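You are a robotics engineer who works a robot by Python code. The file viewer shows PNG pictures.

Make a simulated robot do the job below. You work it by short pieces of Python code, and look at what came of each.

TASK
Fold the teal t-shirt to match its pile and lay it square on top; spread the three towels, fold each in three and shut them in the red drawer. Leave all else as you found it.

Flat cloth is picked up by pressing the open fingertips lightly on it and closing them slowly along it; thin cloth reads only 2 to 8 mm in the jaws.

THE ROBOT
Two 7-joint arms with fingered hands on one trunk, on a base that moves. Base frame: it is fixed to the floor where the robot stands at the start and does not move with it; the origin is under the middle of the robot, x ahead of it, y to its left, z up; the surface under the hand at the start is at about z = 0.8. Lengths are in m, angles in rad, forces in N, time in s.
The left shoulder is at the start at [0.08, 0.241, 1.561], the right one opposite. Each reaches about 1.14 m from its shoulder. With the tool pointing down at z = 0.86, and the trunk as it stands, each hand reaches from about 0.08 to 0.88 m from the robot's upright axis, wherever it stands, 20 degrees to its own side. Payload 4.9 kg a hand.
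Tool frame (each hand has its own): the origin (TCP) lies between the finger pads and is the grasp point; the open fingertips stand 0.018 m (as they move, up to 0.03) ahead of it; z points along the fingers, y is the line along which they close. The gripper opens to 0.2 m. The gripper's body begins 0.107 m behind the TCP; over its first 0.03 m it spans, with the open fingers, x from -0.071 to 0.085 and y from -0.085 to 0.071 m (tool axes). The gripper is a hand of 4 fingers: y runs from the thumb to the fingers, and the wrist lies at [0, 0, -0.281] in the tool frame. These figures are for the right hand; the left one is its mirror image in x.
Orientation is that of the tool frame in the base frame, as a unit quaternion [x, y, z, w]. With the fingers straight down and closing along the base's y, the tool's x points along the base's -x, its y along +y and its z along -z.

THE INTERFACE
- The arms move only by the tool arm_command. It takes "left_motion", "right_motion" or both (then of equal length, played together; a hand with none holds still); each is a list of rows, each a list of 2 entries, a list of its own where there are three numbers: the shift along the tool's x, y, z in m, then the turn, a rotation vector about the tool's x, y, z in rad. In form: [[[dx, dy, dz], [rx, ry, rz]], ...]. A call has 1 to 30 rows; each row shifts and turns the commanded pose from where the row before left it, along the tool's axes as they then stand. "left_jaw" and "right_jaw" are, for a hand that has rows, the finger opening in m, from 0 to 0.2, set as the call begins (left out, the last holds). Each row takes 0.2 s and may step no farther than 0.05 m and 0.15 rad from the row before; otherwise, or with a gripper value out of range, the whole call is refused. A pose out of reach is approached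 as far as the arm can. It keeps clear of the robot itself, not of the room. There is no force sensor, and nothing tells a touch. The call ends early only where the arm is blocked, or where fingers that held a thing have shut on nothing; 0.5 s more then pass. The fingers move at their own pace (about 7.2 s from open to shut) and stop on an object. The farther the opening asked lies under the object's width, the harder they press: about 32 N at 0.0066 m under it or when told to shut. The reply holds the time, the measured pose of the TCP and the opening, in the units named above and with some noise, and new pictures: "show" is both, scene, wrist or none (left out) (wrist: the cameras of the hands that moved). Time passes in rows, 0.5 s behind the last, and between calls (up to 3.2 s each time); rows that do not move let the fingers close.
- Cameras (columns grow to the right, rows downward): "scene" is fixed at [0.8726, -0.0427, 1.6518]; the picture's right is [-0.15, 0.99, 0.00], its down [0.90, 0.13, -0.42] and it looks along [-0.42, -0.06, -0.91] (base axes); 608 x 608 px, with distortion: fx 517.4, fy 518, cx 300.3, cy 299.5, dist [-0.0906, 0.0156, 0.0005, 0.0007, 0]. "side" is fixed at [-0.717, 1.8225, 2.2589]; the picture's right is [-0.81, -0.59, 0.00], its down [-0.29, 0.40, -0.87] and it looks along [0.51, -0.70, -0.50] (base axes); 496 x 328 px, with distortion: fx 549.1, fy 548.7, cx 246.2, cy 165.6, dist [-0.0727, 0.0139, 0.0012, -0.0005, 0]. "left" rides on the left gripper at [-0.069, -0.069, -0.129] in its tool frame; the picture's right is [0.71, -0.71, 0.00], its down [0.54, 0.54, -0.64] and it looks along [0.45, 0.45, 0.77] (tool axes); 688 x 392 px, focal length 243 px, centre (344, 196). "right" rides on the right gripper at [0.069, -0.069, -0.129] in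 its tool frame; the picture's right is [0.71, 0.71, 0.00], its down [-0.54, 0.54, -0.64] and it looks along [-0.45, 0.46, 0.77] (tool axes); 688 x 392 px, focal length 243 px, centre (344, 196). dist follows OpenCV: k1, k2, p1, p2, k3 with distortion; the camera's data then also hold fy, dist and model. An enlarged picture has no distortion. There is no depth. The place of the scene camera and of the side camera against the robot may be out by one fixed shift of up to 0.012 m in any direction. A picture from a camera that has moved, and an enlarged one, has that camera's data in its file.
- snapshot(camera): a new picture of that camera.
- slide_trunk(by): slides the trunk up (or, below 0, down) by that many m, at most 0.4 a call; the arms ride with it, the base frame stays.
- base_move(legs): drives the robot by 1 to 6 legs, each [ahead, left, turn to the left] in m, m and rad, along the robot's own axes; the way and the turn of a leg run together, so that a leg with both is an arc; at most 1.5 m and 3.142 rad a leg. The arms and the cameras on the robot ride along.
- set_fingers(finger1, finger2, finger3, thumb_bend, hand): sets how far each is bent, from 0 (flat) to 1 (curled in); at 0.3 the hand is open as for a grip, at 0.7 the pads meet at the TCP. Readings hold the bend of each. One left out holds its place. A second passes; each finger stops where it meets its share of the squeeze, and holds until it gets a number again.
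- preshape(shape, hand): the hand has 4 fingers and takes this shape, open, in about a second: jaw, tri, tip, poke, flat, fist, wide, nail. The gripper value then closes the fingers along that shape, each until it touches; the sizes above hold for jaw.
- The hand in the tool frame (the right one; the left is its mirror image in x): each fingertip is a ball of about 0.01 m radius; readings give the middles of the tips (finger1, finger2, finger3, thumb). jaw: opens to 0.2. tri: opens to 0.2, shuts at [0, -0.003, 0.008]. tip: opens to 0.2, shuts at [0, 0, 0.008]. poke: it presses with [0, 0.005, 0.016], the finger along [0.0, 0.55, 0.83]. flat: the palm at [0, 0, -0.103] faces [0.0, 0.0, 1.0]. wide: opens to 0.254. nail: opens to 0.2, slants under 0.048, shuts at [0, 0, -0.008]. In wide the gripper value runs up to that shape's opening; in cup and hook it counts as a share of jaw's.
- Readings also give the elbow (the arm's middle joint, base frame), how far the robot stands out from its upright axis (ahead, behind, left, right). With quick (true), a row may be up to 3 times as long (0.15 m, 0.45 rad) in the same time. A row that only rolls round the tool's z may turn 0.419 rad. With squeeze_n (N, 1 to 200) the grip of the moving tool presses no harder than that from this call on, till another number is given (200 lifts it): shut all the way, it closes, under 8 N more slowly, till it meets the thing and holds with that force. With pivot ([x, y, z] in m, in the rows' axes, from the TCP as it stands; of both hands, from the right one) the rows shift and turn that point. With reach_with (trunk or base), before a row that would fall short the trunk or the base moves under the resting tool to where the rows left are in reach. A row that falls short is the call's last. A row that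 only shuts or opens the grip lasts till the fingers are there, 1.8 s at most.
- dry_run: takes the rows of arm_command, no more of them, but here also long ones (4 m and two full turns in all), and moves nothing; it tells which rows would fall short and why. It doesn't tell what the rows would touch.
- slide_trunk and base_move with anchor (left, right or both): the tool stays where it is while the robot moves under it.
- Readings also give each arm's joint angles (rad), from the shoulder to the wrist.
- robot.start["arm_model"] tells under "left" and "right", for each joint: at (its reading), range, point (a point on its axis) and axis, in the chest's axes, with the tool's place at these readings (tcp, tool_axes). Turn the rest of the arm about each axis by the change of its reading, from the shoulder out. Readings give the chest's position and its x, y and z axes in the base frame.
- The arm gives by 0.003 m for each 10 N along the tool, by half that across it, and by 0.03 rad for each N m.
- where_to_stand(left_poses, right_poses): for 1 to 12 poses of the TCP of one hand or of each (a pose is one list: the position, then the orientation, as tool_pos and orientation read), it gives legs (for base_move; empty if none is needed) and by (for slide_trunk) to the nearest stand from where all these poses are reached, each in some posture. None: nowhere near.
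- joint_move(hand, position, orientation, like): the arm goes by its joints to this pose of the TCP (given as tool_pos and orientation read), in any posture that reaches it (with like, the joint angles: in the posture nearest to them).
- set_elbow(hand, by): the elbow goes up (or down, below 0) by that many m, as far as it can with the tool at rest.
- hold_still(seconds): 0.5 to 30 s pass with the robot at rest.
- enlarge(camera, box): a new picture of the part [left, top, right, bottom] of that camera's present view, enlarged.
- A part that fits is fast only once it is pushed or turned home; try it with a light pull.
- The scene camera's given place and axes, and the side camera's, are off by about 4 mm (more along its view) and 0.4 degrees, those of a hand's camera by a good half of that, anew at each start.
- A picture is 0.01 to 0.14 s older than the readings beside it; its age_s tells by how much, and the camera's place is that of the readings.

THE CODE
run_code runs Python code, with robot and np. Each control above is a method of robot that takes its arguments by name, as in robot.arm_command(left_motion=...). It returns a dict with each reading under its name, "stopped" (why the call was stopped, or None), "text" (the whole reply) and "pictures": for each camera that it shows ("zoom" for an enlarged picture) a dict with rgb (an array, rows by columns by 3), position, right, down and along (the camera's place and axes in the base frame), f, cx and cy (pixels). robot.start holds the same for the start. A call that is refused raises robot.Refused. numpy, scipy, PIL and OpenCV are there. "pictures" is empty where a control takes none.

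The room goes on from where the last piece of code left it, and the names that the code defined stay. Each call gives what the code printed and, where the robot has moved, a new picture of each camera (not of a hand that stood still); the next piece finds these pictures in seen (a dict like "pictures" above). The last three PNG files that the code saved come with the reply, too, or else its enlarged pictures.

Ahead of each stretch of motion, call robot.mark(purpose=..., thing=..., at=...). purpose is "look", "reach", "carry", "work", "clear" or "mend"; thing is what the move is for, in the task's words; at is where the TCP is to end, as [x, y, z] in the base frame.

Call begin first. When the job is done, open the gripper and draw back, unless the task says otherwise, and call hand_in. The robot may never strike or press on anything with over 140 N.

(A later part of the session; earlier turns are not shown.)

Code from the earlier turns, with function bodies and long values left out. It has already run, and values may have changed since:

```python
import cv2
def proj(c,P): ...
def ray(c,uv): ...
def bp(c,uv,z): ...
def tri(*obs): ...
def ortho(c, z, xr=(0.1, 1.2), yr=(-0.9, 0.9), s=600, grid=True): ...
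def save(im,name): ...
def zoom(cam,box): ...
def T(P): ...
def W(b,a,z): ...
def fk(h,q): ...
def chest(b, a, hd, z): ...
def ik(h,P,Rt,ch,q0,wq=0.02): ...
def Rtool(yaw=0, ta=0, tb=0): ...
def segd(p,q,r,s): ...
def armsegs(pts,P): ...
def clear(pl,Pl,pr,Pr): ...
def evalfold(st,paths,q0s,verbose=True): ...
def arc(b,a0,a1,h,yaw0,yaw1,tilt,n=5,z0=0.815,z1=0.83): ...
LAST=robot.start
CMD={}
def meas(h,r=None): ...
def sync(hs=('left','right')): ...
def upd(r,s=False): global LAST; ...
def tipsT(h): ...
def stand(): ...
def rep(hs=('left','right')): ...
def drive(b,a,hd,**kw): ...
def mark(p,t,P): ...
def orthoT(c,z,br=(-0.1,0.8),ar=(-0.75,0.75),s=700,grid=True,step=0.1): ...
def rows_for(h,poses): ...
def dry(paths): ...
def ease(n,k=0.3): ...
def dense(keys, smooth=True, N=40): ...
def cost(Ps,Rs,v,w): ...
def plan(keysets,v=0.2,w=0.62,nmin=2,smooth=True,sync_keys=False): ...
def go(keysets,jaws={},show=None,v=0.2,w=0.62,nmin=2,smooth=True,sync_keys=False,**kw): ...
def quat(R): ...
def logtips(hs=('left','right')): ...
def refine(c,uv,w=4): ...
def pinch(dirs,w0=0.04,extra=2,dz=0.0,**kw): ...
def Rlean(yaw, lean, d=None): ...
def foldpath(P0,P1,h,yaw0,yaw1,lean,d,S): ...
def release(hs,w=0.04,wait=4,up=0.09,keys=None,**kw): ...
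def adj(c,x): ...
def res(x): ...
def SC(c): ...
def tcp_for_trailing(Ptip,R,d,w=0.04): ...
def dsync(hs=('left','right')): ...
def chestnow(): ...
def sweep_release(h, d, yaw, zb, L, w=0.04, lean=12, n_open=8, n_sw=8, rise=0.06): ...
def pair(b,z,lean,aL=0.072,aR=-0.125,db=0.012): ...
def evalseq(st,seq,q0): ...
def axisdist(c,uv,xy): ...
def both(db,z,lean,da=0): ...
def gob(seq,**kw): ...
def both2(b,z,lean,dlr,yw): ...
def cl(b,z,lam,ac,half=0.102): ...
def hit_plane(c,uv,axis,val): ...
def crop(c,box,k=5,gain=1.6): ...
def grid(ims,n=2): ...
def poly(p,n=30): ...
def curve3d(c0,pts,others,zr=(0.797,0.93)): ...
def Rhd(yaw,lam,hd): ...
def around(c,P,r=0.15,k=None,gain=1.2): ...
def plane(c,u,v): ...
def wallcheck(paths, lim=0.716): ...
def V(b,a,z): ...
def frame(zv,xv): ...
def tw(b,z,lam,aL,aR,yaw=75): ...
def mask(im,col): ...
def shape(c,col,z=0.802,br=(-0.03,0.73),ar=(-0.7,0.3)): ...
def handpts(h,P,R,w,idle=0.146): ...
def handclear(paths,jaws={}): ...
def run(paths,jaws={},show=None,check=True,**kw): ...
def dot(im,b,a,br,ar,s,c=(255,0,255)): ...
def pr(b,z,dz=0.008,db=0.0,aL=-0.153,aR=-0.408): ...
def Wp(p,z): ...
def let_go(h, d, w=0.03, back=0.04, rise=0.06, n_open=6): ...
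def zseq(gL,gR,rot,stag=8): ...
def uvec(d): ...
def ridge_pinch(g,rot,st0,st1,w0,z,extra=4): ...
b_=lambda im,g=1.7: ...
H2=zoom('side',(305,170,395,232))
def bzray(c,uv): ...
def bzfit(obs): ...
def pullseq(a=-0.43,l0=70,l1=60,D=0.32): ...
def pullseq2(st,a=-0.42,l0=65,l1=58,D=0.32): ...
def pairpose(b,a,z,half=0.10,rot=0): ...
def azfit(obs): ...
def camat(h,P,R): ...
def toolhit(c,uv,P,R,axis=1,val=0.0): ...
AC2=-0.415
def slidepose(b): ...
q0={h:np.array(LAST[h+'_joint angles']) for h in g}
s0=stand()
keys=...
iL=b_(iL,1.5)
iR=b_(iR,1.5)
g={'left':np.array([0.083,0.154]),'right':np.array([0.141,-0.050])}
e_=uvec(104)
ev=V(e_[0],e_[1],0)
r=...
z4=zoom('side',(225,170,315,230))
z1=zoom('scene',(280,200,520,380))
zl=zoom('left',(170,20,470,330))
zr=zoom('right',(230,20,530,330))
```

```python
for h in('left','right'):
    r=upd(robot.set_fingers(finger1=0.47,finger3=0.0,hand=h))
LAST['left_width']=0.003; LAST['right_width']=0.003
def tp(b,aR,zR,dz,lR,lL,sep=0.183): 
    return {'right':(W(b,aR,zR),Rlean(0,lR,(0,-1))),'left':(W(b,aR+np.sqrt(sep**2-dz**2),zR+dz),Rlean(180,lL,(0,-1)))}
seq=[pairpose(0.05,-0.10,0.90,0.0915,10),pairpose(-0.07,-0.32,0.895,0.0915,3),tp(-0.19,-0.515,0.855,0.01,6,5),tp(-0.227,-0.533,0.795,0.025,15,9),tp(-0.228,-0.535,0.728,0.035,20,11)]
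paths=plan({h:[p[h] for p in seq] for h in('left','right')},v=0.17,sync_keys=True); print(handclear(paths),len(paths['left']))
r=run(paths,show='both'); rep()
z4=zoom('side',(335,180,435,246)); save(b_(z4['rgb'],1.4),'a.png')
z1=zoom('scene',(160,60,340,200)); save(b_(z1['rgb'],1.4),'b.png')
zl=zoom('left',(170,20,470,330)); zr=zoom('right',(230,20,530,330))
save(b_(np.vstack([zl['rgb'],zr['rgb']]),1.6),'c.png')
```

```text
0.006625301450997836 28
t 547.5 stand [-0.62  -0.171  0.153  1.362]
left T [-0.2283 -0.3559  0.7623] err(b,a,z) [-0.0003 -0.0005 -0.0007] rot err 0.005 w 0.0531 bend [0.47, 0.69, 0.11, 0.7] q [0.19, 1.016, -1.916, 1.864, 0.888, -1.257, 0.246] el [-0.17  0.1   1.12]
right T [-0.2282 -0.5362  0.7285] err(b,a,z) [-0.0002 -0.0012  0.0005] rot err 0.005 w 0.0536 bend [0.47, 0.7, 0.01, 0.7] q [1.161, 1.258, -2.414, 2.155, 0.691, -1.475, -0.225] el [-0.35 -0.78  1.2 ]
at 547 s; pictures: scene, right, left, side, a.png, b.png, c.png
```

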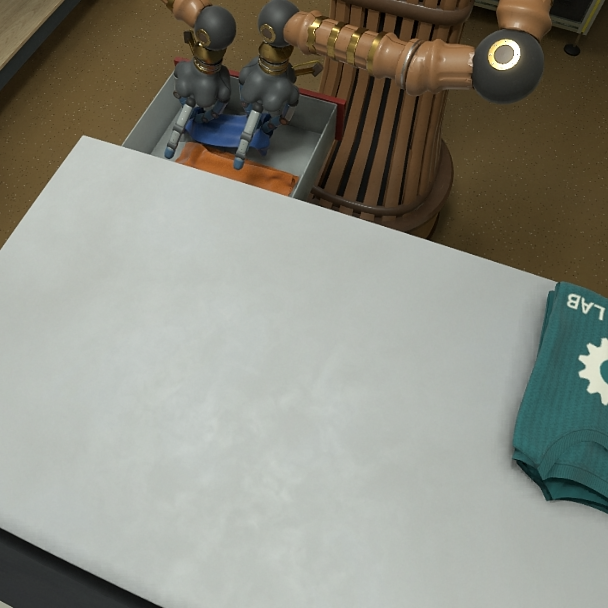

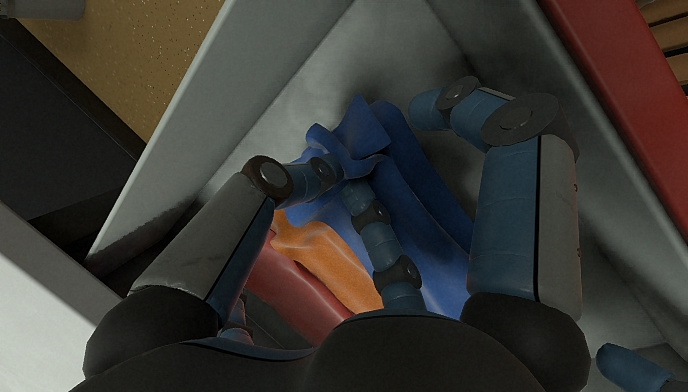

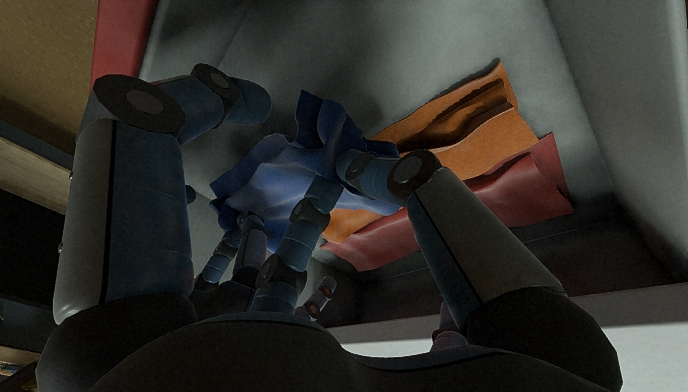

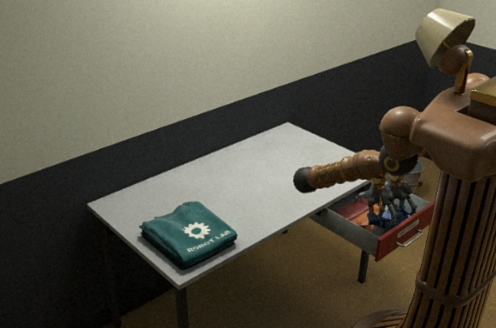

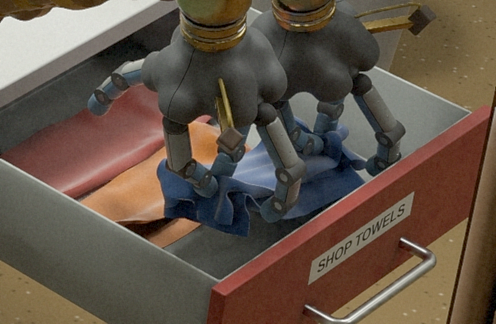

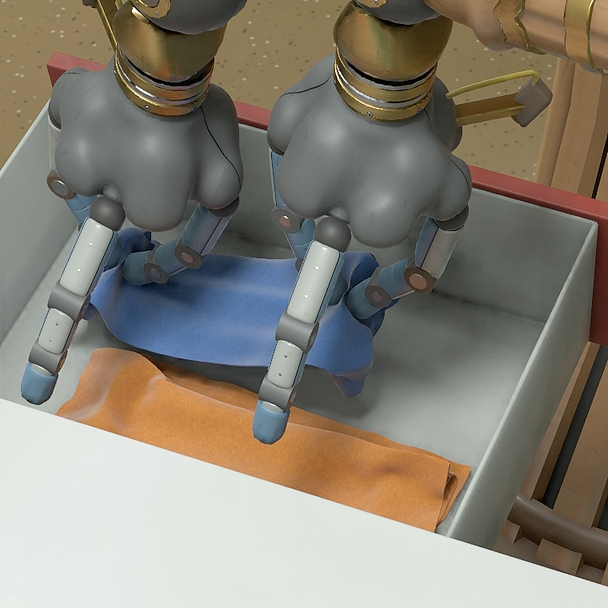

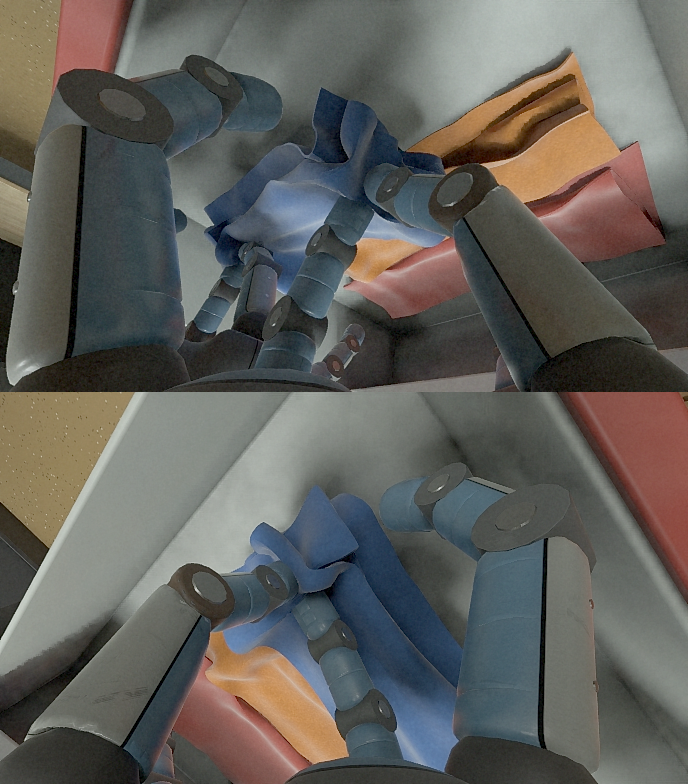

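```python
LAST['left_width']=0.003; LAST['right_width']=0.003
def tq(aR,zR,lR,aL,zL,lL,b=-0.228): return {'right':(W(b,aR,zR),Rlean(0,lR,(0,-1))),'left':(W(b,aL,zL),Rlean(180,lL,(0,-1)))}
seq=[tq(-0.520,0.714,20,-0.341,0.749,11),tq(-0.500,0.701,18,-0.322,0.737,10),tq(-0.492,0.691,8,-0.312,0.722,2),
     tq(-0.499,0.686,0,-0.323,0.705,-5),tq(-0.509,0.683,0,-0.335,0.690,-4),tq(-0.509,0.680,0,-0.331,0.682,-1),tq(-0.507,0.6768,0,-0.323,0.6763,0)]
paths=plan({h:[p[h] for p in seq] for h in('left','right')},v=0.06,w=0.3,sync_keys=True); print(handclear(paths),len(paths['left']))
r=run(paths,show='both'); rep()
z4=zoom('side',(335,180,435,246)); save(b_(z4['rgb'],1.4),'a.png')
z1=zoom('scene',(160,60,340,200)); save(b_(z1['rgb'],1.4),'b.png')
zl=zoom('left',(170,20,470,330)); zr=zoom('right',(230,20,530,330))
save(b_(np.vstack([zl['rgb'],zr['rgb']]),1.6),'c.png')
```

```text
0.006150100075437662 16
t 551.1 stand [-0.62  -0.171  0.096  1.362]
left T [-0.2282 -0.3247  0.6793] err(b,a,z) [-0.0002 -0.0017  0.003 ] rot err 0.005 w 0.0531 bend [0.47, 0.69, 0.11, 0.7] q [0.091, 0.977, -1.979, 1.667, 0.906, -1.292, 0.227] el [-0.18  0.07  1.1 ]
right T [-0.2279 -0.5078  0.6795] err(b,a,z) [ 0.0001 -0.0008  0.0027] rot err 0.004 w 0.0536 bend [0.47, 0.7, 0.01, 0.7] q [1.307, 1.248, -2.443, 2.061, 0.771, -1.061, -0.442] el [-0.4  -0.8   1.19]
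at 551 s; pictures: scene, right, left, side, a.png, b.png, c.png
```

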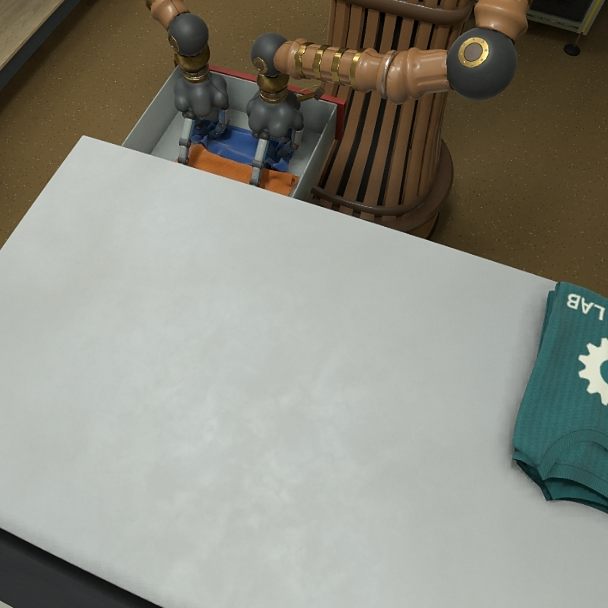

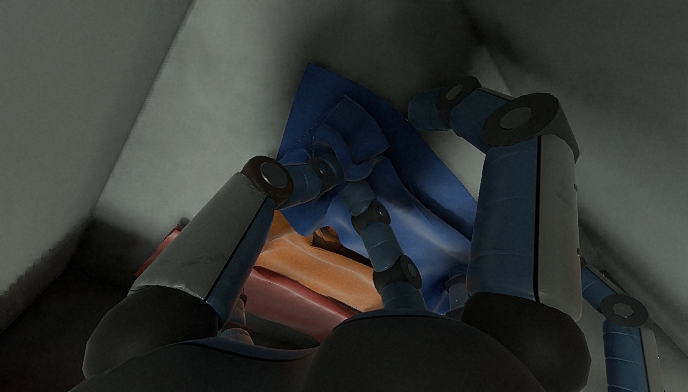

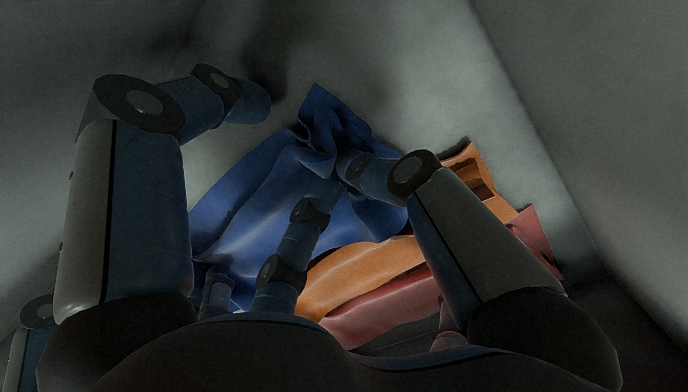

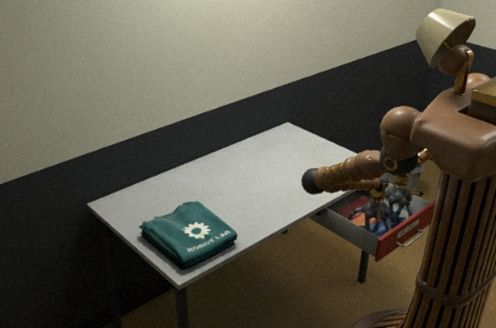

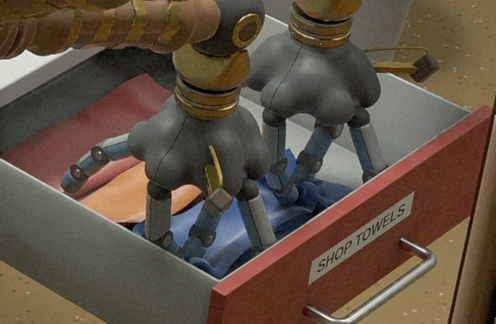

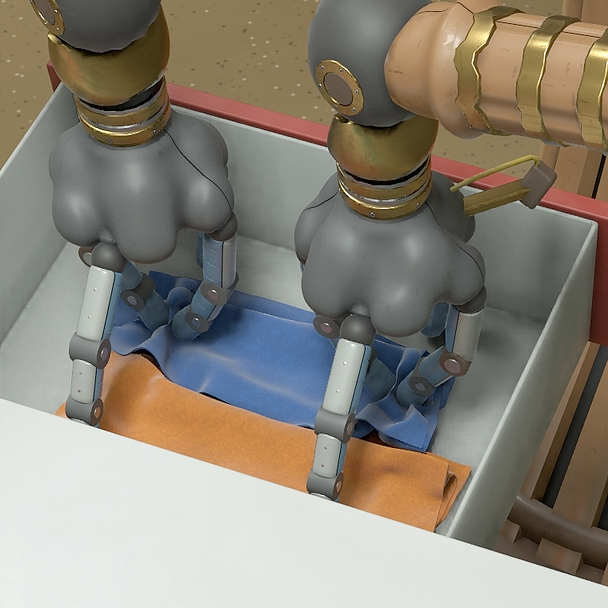

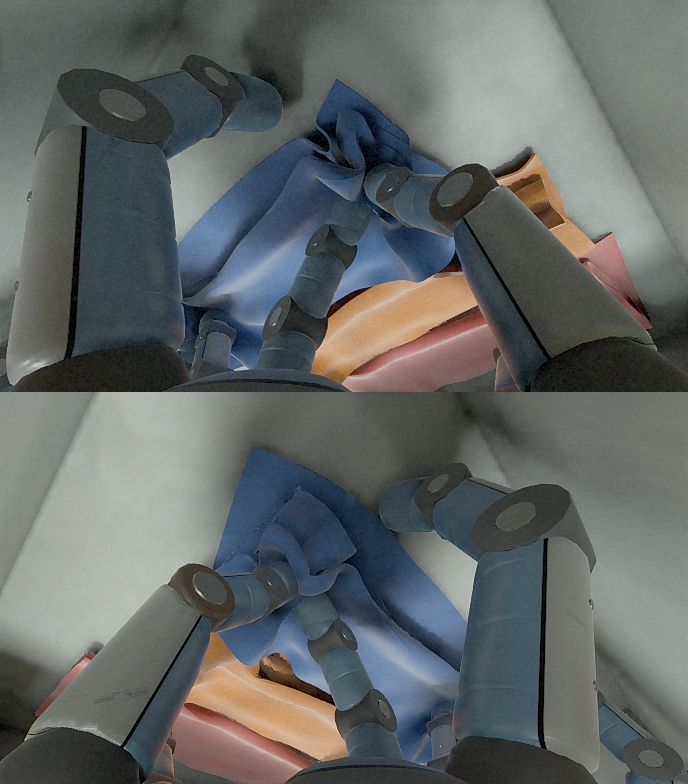

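```python
mark('work','blue towel',W(-0.228,-0.323,0.676))
for h in('right','left'):
    r=upd(robot.set_fingers(thumb_bend=0.51,finger2=0.69,hand=h))
r=upd(robot.hold_still(seconds=2.2)); rep(); print(LAST['left_fingertips'],LAST['right_fingertips'])
cl_=robot.snapshot(camera='left')['pictures']['left']; cr_=robot.snapshot(camera='right')['pictures']['right']
iL=orthoT(cl_,0.663,(-0.32,-0.12),(-0.42,-0.22),2500,step=0.02); iR=orthoT(cr_,0.663,(-0.32,-0.12),(-0.62,-0.42),2500,step=0.02)
save(b_(np.hstack([iL[:500,:500],iR[:500,:500]]),1.8),'c.png')
zl=zoom('left',(190,0,490,300)); zr=zoom('right',(210,0,510,300))
save(b_(np.vstack([zl['rgb'],zr['rgb']]),1.7),'b.png')
z1=zoom('scene',(160,60,340,200)); save(b_(z1['rgb'],1.4),'a.png')
```

```text
t 555.8 stand [-0.62  -0.171  0.153  1.362]
left T [-0.228  -0.3242  0.6777] err(b,a,z) [ 0.     -0.0012  0.0014] rot err 0.005 w 0.07 bend [0.47, 0.7, 0.11, 0.52] q [0.087, 0.976, -1.979, 1.663, 0.906, -1.293, 0.227] el [-0.18  0.06  1.1 ]
right T [-0.2276 -0.5067  0.6781] err(b,a,z) [0.0004 0.0003 0.0013] rot err 0.004 w 0.0718 bend [0.47, 0.7, 0.01, 0.52] q [1.306, 1.244, -2.443, 2.061, 0.766, -1.063, -0.438] el [-0.4  -0.8   1.19]
[[-0.0671, 0.0003, 0.0082], [0.0001, 0.01, 0.008], [0.1378, -0.0005, -0.0099], [0.0003, -0.0523, 0.0073]] [[0.068, -0.0001, 0.0079], [-0.0001, 0.0113, 0.007], [-0.1401, 0.0012, -0.0099], [-0.0001, -0.0537, 0.0084]]
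at 556 s; pictures: scene, right, left, side, c.png, b.png, a.png
```

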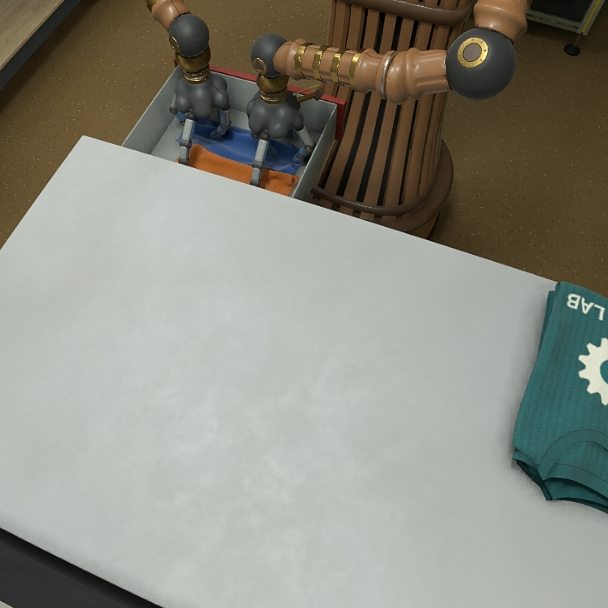

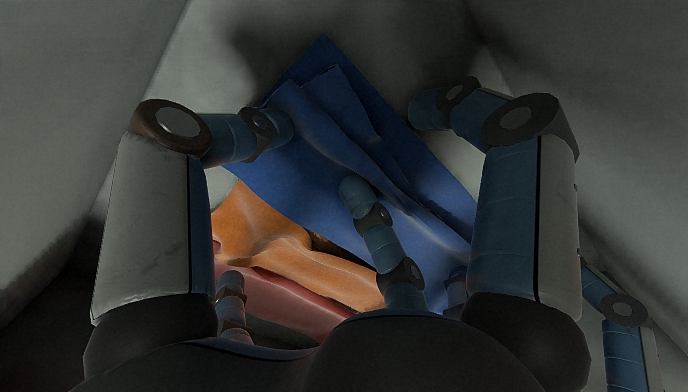

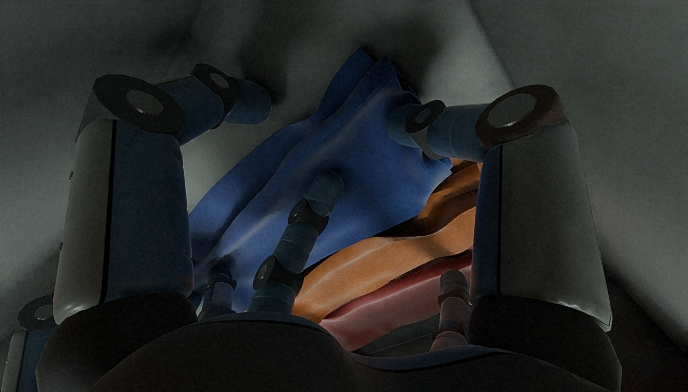

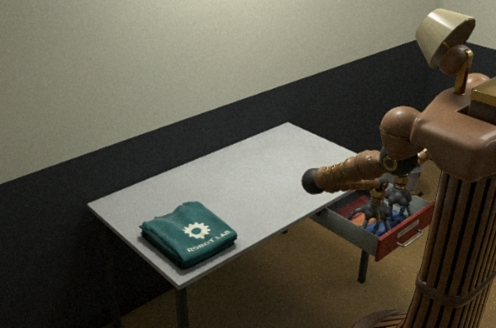

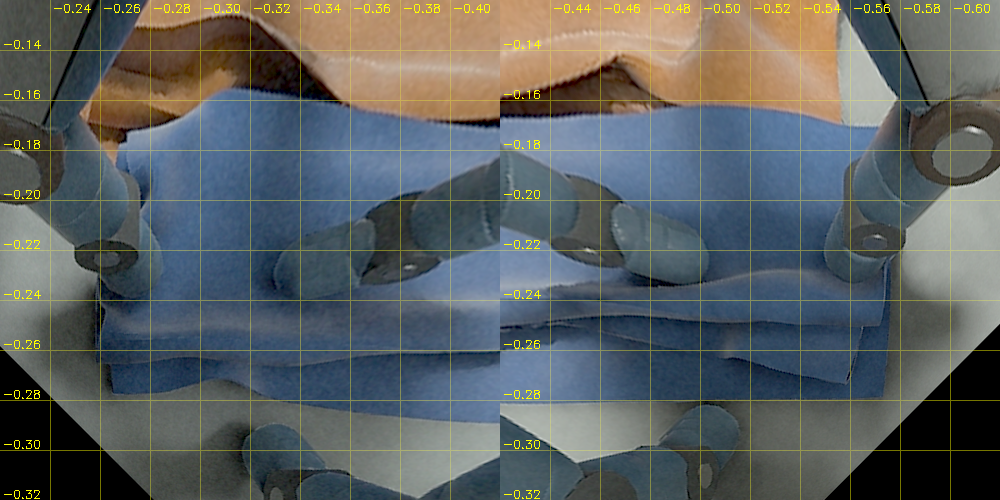

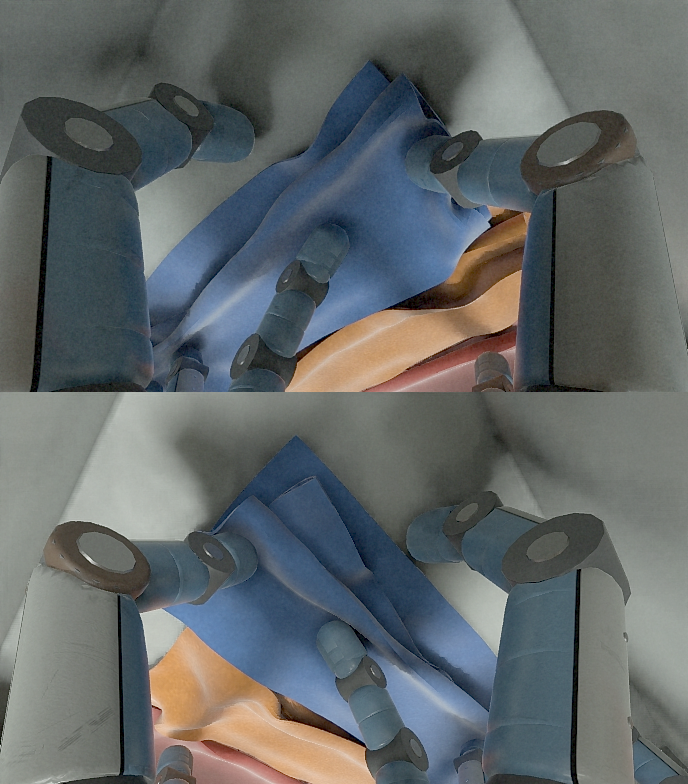

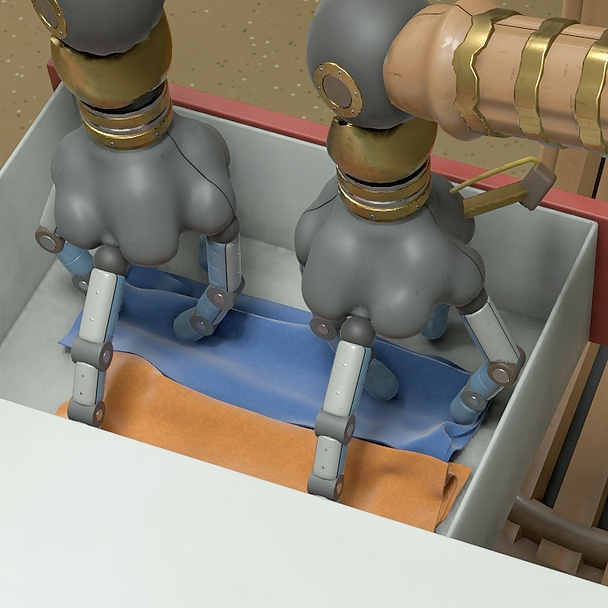

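```python
mark('clear','blue towel',W(-0.20,-0.32,0.86))
LAST['left_width']=0.003; LAST['right_width']=0.003
seq=[pairpose(-0.228,AC2,0.70,0.092),pairpose(-0.224,AC2,0.78,0.094),pairpose(-0.205,AC2,0.855,0.10)]
r=run(plan({h:[p[h] for p in seq] for h in('left','right')},v=0.14,sync_keys=True),show='both'); rep(); S37=dict(r['pictures'])
iL=orthoT(S37['left'],0.665,(-0.35,0.06),(-0.65,-0.19),1400,step=0.05); iR=orthoT(S37['right'],0.665,(-0.35,0.06),(-0.65,-0.19),1400,step=0.05)
save(b_(np.hstack([iL,iR]),1.6),'b.png')
z4=zoom('side',(325,180,425,245)); save(b_(z4['rgb'],1.3),'a.png')
z1=zoom('scene',(160,60,340,200)); save(b_(z1['rgb'],1.4),'c.png')
```

```text
t 558.1 stand [-0.62  -0.171  0.153  1.362]
left T [-0.2049 -0.3157  0.8545] err(b,a,z) [ 0.0001 -0.0007 -0.0005] rot err 0.006 w 0.0732 bend [0.47, 0.69, 0.11, 0.51] q [0.148, 1.168, -1.803, 1.944, 1.105, -1.52, 0.281] el [-0.13  0.09  1.18]
right T [-0.2048 -0.5157  0.855 ] err(b,a,z) [ 0.0002 -0.0007  0.    ] rot err 0.004 w 0.0738 bend [0.47, 0.69, 0.01, 0.51] q [1.332, 1.513, -2.194, 2.344, 1.061, -1.189, -0.436] el [-0.4  -0.84  1.31]
at 558 s; pictures: scene, right, left, side, b.png, a.png, c.png
```

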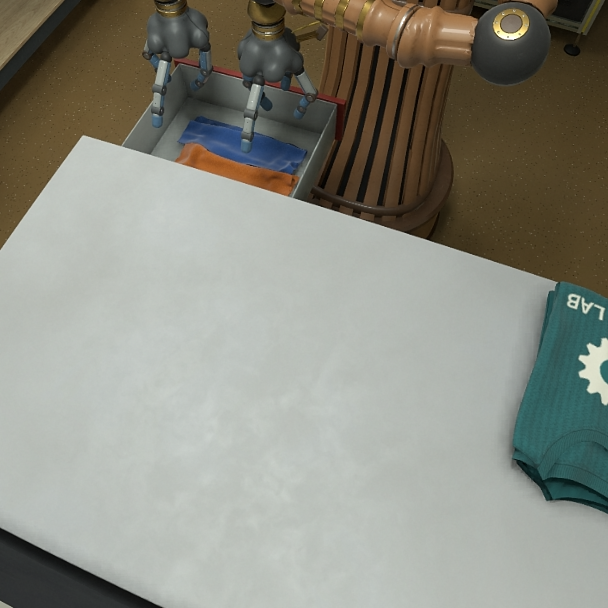

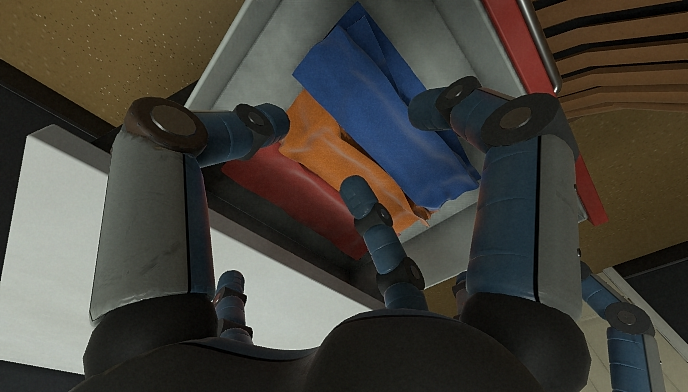

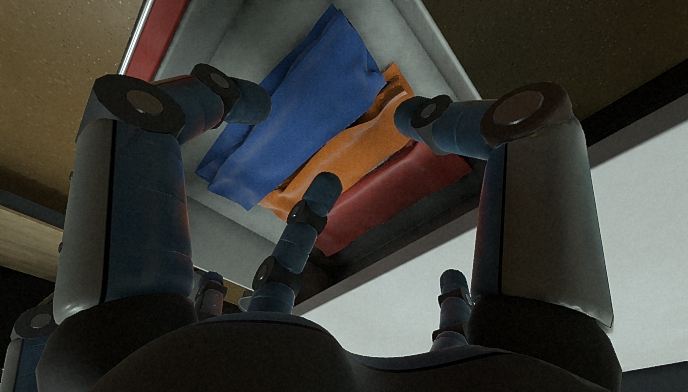

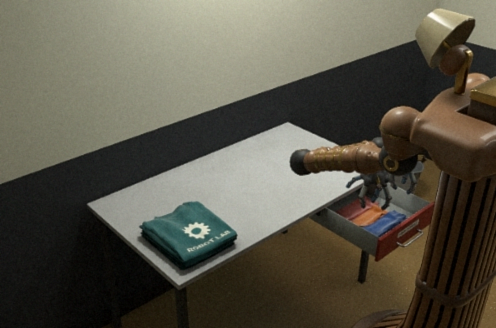

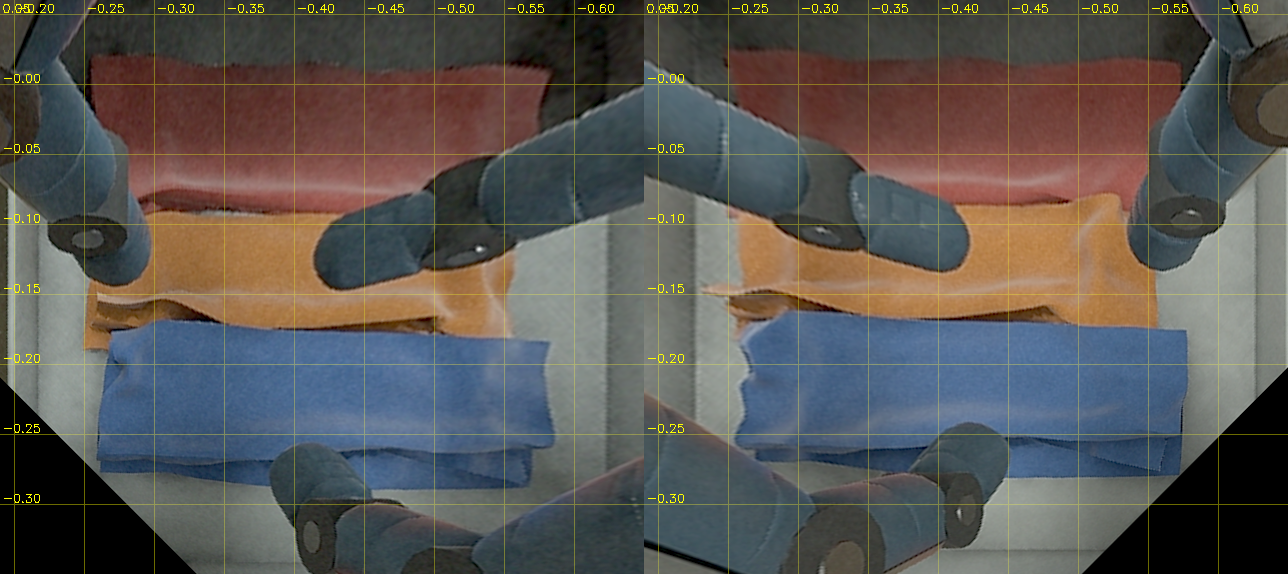

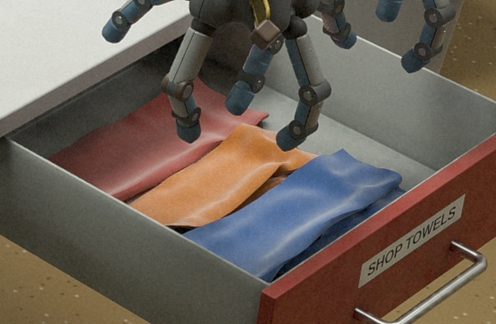

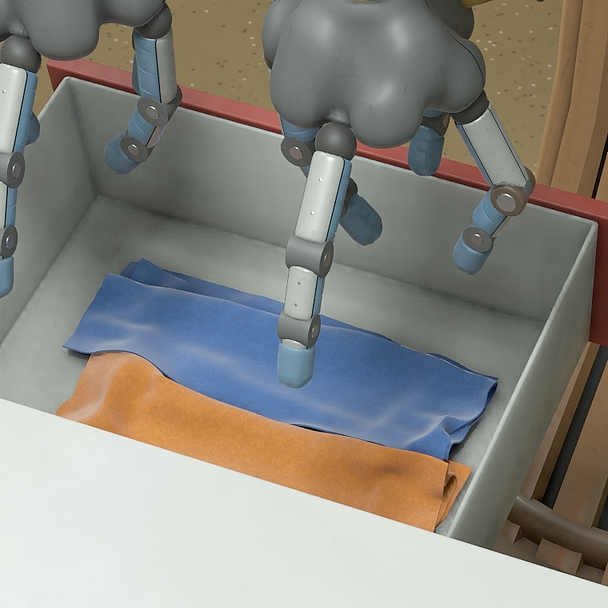

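```python
q0={h:np.array(LAST[h+'_joint angles']) for h in('left','right')}
def pushpose(bar_b,l,a=-0.425,d=0.021):
    R=Rlean(-90,l,(1,0)); return (W(bar_b,a,0.678)-R[:,2]*d,R)
def closeseq(st):
    db,da=st[0]+0.62,st[1]+0.171
    Lr=(W(-0.17+db,-0.12+da,0.95),Rtool(180))
    s=[(W(-0.205+db,-0.516+da,0.855),Rtool(0)),(W(-0.50,-0.50,0.83),Rlean(-50,15,(1,0))),(W(-0.47,-0.44,0.76),Rlean(-86,38,(1,0))),pushpose(-0.42,50),pushpose(-0.393,50),pushpose(-0.25,56),pushpose(-0.053,62)]
    return [{'left':Lr,'right':p} for p in s]
for st in [(-0.96,-0.20,0,1.362),(-1.0,-0.22,0,1.362)]:
    print(st); evalseq(st,closeseq(st),q0)
```

```text
(-0.96, -0.2, 0, 1.362)
0 clr 0.398 l e0.000 q[ 0.64  1.33 -1.8   2.28  1.25 -1.56  0.1 ] el[-0.51  0.27  1.25] r e0.000 q[ 1.33  1.51 -2.2   2.32  1.07 -1.18 -0.45] el[-0.74 -0.86  1.31]
1 clr 0.366 l e0.000 q[ 0.64  1.33 -1.8   2.28  1.25 -1.56  0.1 ] el[-0.51  0.27  1.25] r e0.000 q[ 1.55  1.17 -2.12  2.29  0.86 -1.21  0.21] el[-0.84 -0.84  1.17]
2 clr 0.310 l e0.000 q[ 0.64  1.33 -1.8   2.28  1.25 -1.56  0.1 ] el[-0.51  0.27  1.25] r e0.000 q[ 1.86  0.81 -2.51  2.24 -0.04 -1.07  0.87] el[-0.94 -0.74  1.03]
3 clr 0.308 l e0.000 q[ 0.64  1.33 -1.8   2.28  1.25 -1.56  0.1 ] el[-0.51  0.27  1.25] r e0.009 q[ 1.5   0.85 -2.56  1.98 -0.45 -1.    1.49] el[-0.83 -0.75  1.04]
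4 clr 0.306 l e0.000 q[ 0.64  1.33 -1.8   2.28  1.25 -1.56  0.1 ] el[-0.51  0.27  1.25] r e0.000 q[ 1.48  0.83 -2.52  1.94 -0.46 -0.97  1.5 ] el[-0.83 -0.75  1.04]
5 clr 0.295 l e0.000 q[ 0.64  1.33 -1.8   2.28  1.25 -1.56  0.1 ] el[-0.51  0.27  1.25] r e0.000 q[ 1.24  0.76 -2.22  1.66 -0.45 -0.82  1.52] el[-0.75 -0.7   1.02]
6 clr 0.351 l e0.000 q[ 0.64  1.33 -1.8   2.28  1.25 -1.56  0.1 ] el[-0.51  0.27  1.25] r e0.000 q[ 0.69  0.81 -1.84  1.07 -0.52 -0.58  1.79] el[-0.61 -0.61  1.05]
(-1.0, -0.22, 0, 1.362)
0 clr 0.398 l e0.000 q[ 0.64  1.33 -1.8   2.28  1.25 -1.56  0.1 ] el[-0.55  0.25  1.25] r e0.000 q[ 1.33  1.51 -2.2   2.32  1.07 -1.18 -0.45] el[-0.78 -0.88  1.31]
1 clr 0.349 l e0.000 q[ 0.64  1.33 -1.8   2.28  1.25 -1.56  0.1 ] el[-0.55  0.25  1.25] r e0.000 q[ 1.43  1.15 -2.06  2.22  0.89 -1.22  0.24] el[-0.83 -0.85  1.16]
2 clr 0.285 l e0.000 q[ 0.64  1.33 -1.8   2.28  1.25 -1.56  0.1 ] el[-0.55  0.25  1.25] r e0.000 q[ 1.77  0.72 -2.41  2.18 -0.01 -1.12  0.83] el[-0.95 -0.73  1.01]
3 clr 0.285 l e0.000 q[ 0.64  1.33 -1.8   2.28  1.25 -1.56  0.1 ] el[-0.55  0.25  1.25] r e0.000 q[ 1.86  0.6  -2.55  1.92 -0.42 -0.84  1.07] el[-0.96 -0.68  0.97]
4 clr 0.278 l e0.000 q[ 0.64  1.33 -1.8   2.28  1.25 -1.56  0.1 ] el[-0.55  0.25  1.25] r e0.000 q[ 1.81  0.56 -2.47  1.88 -0.38 -0.83  1.02] el[-0.94 -0.67  0.97]
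5 clr 0.281 l e0.000 q[ 0.64  1.33 -1.8   2.28  1.25 -1.56  0.1 ] el[-0.55  0.25  1.25] r e0.000 q[ 1.4   0.41 -1.97  1.57 -0.37 -0.66  0.96] el[-0.85 -0.62  0.95]
6 clr 0.333 l e0.000 q[ 0.64  1.33 -1.8   2.28  1.25 -1.56  0.1 ] el[-0.55  0.25  1.25] r e0.000 q[ 0.53  0.68 -1.45  0.9  -0.57 -0.44  1.57] el[-0.65 -0.57  1.02]
at 558 s; pictures: none, as the robot has not moved
```

```python
mark('reach','red drawer',pushpose(-0.40,52)[0])
r=drive(-1.0,-0.27,0); dsync(); rep()
LAST['left_width']=0.05; LAST['right_width']=0.02
keys={'right':[(W(-0.545,-0.57,0.835),Rlean(-35,10,(1,0))),(W(-0.50,-0.48,0.775),Rlean(-78,34,(1,0))),(W(-0.465,-0.43,0.715),Rlean(-90,50,(1,0))),pushpose(-0.415,52)],
      'left':[(W(-0.57,-0.30,0.90),Rtool(180)),(W(-0.55,-0.17,0.94),Rtool(180)),(W(-0.53,-0.11,0.96),Rtool(180)),(W(-0.52,-0.09,0.97),Rtool(180))]}
paths=plan(keys,v=0.18,sync_keys=True); print(handclear(paths,{'left':0.1,'right':0.0}),len(paths['left']))
r=run(paths,{'left':0.1,'right':0.0},show='both',squeeze_n=10); rep(); print(LAST['right_fingertips'])
H9=zoom('right',(240,60,500,280)); save(b_(H9['rgb'],1.6),'a.png')
z4=zoom('side',(370,195,470,262)); save(b_(z4['rgb'],1.3),'b.png')
```

```text
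t 561.0 stand [-1.005 -0.268 -0.133  1.362]
left T [-0.5895 -0.4143  0.8549] err(b,a,z) [-0.0005  0.0002  0.0006] rot err 0.000 w 0.0732 bend [0.47, 0.69, 0.11, 0.51] q [0.15, 1.168, -1.803, 1.946, 1.105, -1.52, 0.283] el [-0.51 -0.01  1.18]
right T [-0.5899 -0.6149  0.8556] err(b,a,z) [0.0001 0.0005 0.0003] rot err 0.000 w 0.0738 bend [0.47, 0.69, 0.01, 0.51] q [1.333, 1.515, -2.194, 2.346, 1.059, -1.189, -0.435] el [-0.79 -0.93  1.31]
0.040409999774744465 21
t 566.3 stand [-1.005 -0.268 -0.133  1.362]
left T [-0.5205 -0.0902  0.9699] err(b,a,z) [-0.0005 -0.0002 -0.0001] rot err 0.006 w 0.0988 bend [0.0, 0.5, 0.0, 0.5] q [0.955, 1.44, -1.806, 2.334, 1.307, -1.491, -0.161] el [-0.63  0.31  1.3 ]
right T [-0.4307 -0.4242  0.6915] err(b,a,z) [0.0008 0.0008 0.0006] rot err 0.005 w 0.0 bend [0.15, 0.71, 0.15, 0.69] q [1.48, 0.658, -2.477, 1.894, -0.517, -1.011, 1.389] el [-0.88 -0.75  0.99]
[[0.1316, -0.0001, -0.0015], [-0.0001, 0.0059, 0.008], [-0.1312, -0.0002, -0.0033], [-0.0001, -0.0101, 0.0079]]
at 566 s; pictures: scene, right, left, side, a.png, b.png
```

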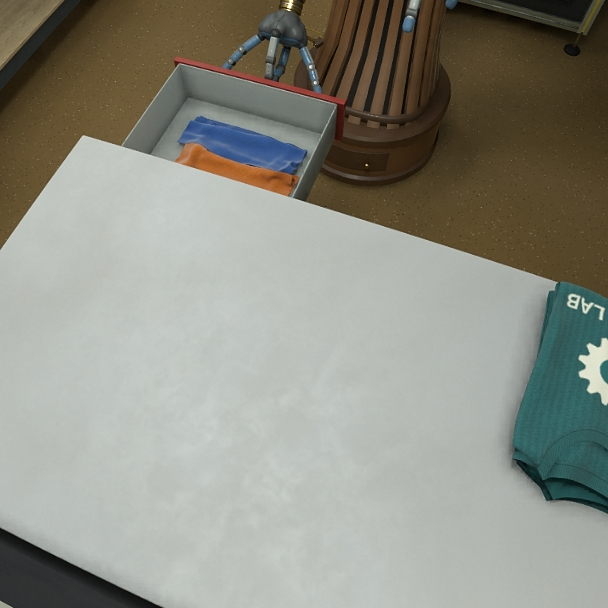

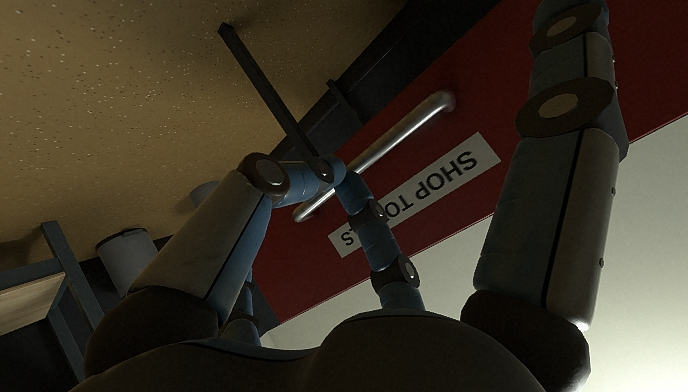

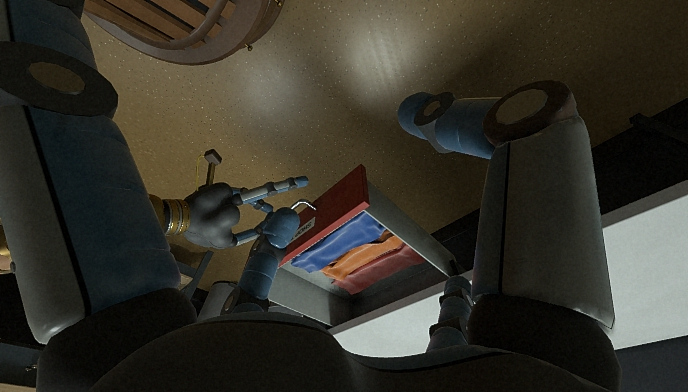

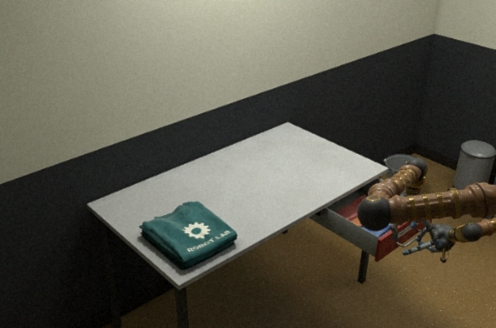

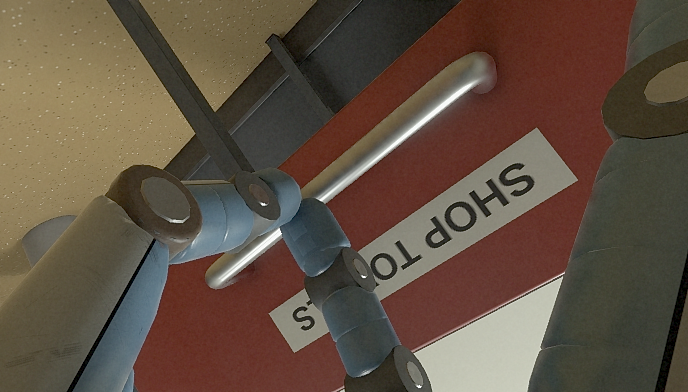

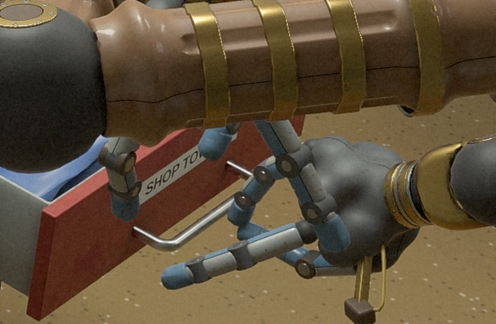

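```python
def pp(b,l,z=0.690): return (W(b,-0.425,z),Rlean(-90,l,(1,0)))
mark('work','red drawer',W(-0.069,-0.425,0.69))
p1=plan({'right':[pp(-0.41,54),pp(-0.32,60),pp(-0.20,62),pp(-0.090,63)]},v=0.12)['right']
p2=[pp(-0.090+0.021*s,63) for s in ease(6,0.2)]
r=run({'right':p1+p2},show='both'); rep(('right',)); print(LAST['right_fingertips'])
H10=zoom('right',(200,40,540,330)); save(b_(H10['rgb'],1.7),'a.png')
z4=zoom('side',(305,170,395,232)); save(np.vstack([b_(z4['rgb'],1.5),b_(H2['rgb'],1.5)]),'b.png')
```

```text
t 571.8 stand [-1.005 -0.268 -0.133  1.362]
right T [-0.072  -0.4234  0.6924] err(b,a,z) [-0.003   0.0016  0.0024] rot err 0.003 w 0.0 bend [0.16, 0.7, 0.16, 0.7] q [0.44, 0.681, -1.417, 0.897, -0.609, -0.515, 1.611] el [-0.65 -0.59  1.02]
[[0.1297, -0.0001, -0.0018], [-0.0003, 0.0013, 0.0092], [-0.1313, 0.0002, -0.0006], [-0.0001, -0.0129, 0.0097]]
at 572 s; pictures: scene, right, side, a.png, b.png
```

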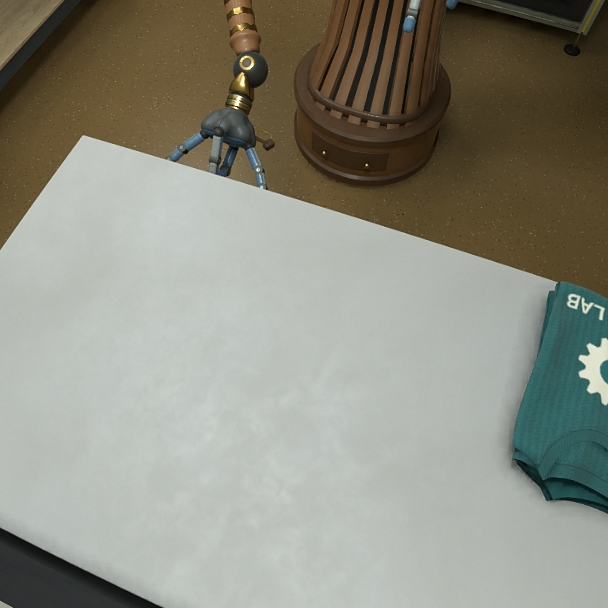

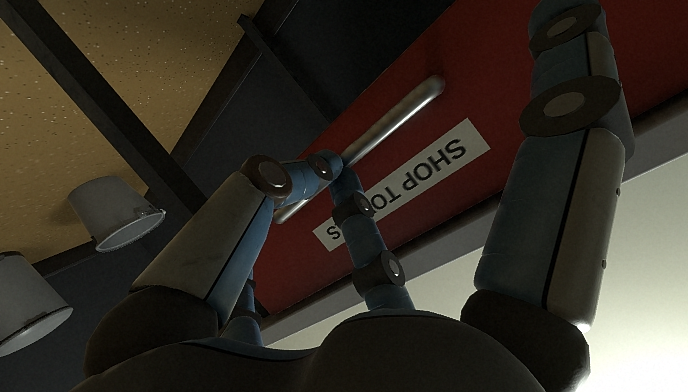

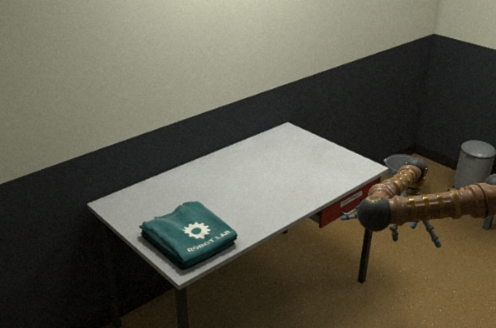

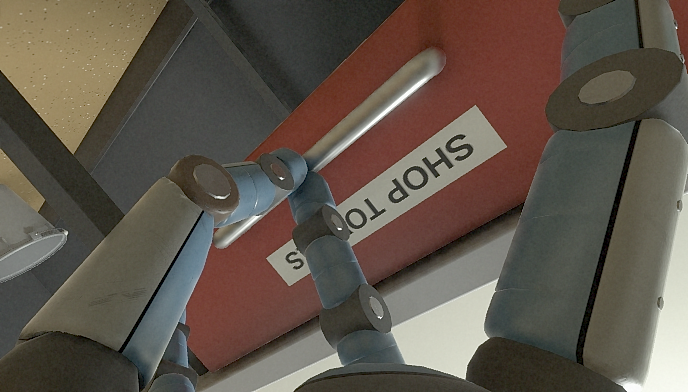

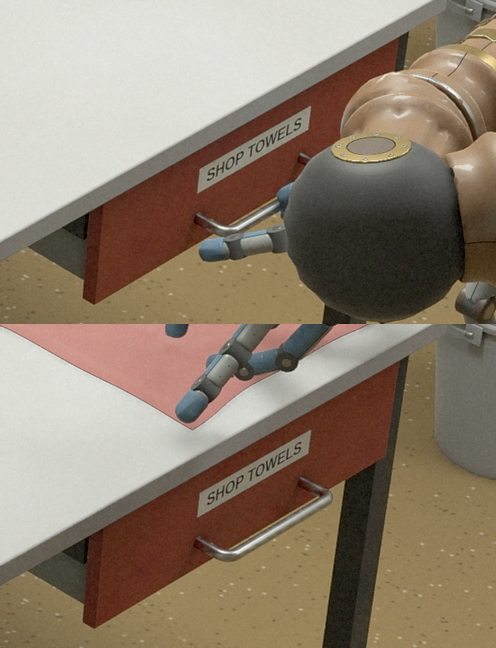

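```python
mark('clear','red drawer',W(-0.36,-0.50,0.88))
P,R=CMD['right']
r=go({'right':[(W(-0.12,-0.425,0.705),Rlean(-90,62,(1,0))),(W(-0.24,-0.455,0.78),Rlean(-88,48,(1,0))),(W(-0.36,-0.50,0.88),Rlean(-85,25,(1,0)))]},jaws={'right':0.1},v=0.16,show='both'); rep()
z4=zoom('side',(305,170,395,232))
gA=cv2.cvtColor(z4['rgb'],cv2.COLOR_RGB2GRAY).astype(np.float32)[100:200,190:320]; gB=cv2.cvtColor(H2['rgb'],cv2.COLOR_RGB2GRAY).astype(np.float32)[100:200,190:320]
print('label shift px',cv2.phaseCorrelate(gA,gB),'px per m ~',z4['f']/3.0)
save(b_(z4['rgb'],1.4),'a.png')
z1=zoom('scene',(470,260,608,520)); z5=zoom('side',(125,185,255,285))
save(z5['rgb'],'b.png')
save(b_(orthoT(SC(r['pictures']['scene']),0.865,(-0.05,0.45),(0.2,0.62),1400,step=0.05),1.2),'c.png')
```

```text
t 575.4 stand [-1.005 -0.268 -0.133  1.362]
left T [-0.5204 -0.09    0.9695] err(b,a,z) [-0.0004  0.     -0.0005] rot err 0.006 w 0.0988 bend [0.0, 0.5, 0.0, 0.5] q [0.956, 1.44, -1.806, 2.335, 1.306, -1.489, -0.161] el [-0.63  0.31  1.3 ]
right T [-0.3585 -0.4993  0.8802] err(b,a,z) [0.0015 0.0007 0.0002] rot err 0.006 w 0.0993 bend [0.0, 0.5, 0.0, 0.5] q [1.162, 0.99, -1.798, 2.115, 0.614, -1.417, 0.901] el [-0.74 -0.83  1.11]
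label shift px ((0.5496037200572061, -0.1341397642822031), 0.6106120411908185) px per m ~ 949.8333333333334
at 575 s; pictures: scene, right, side, a.png, b.png, c.png
```

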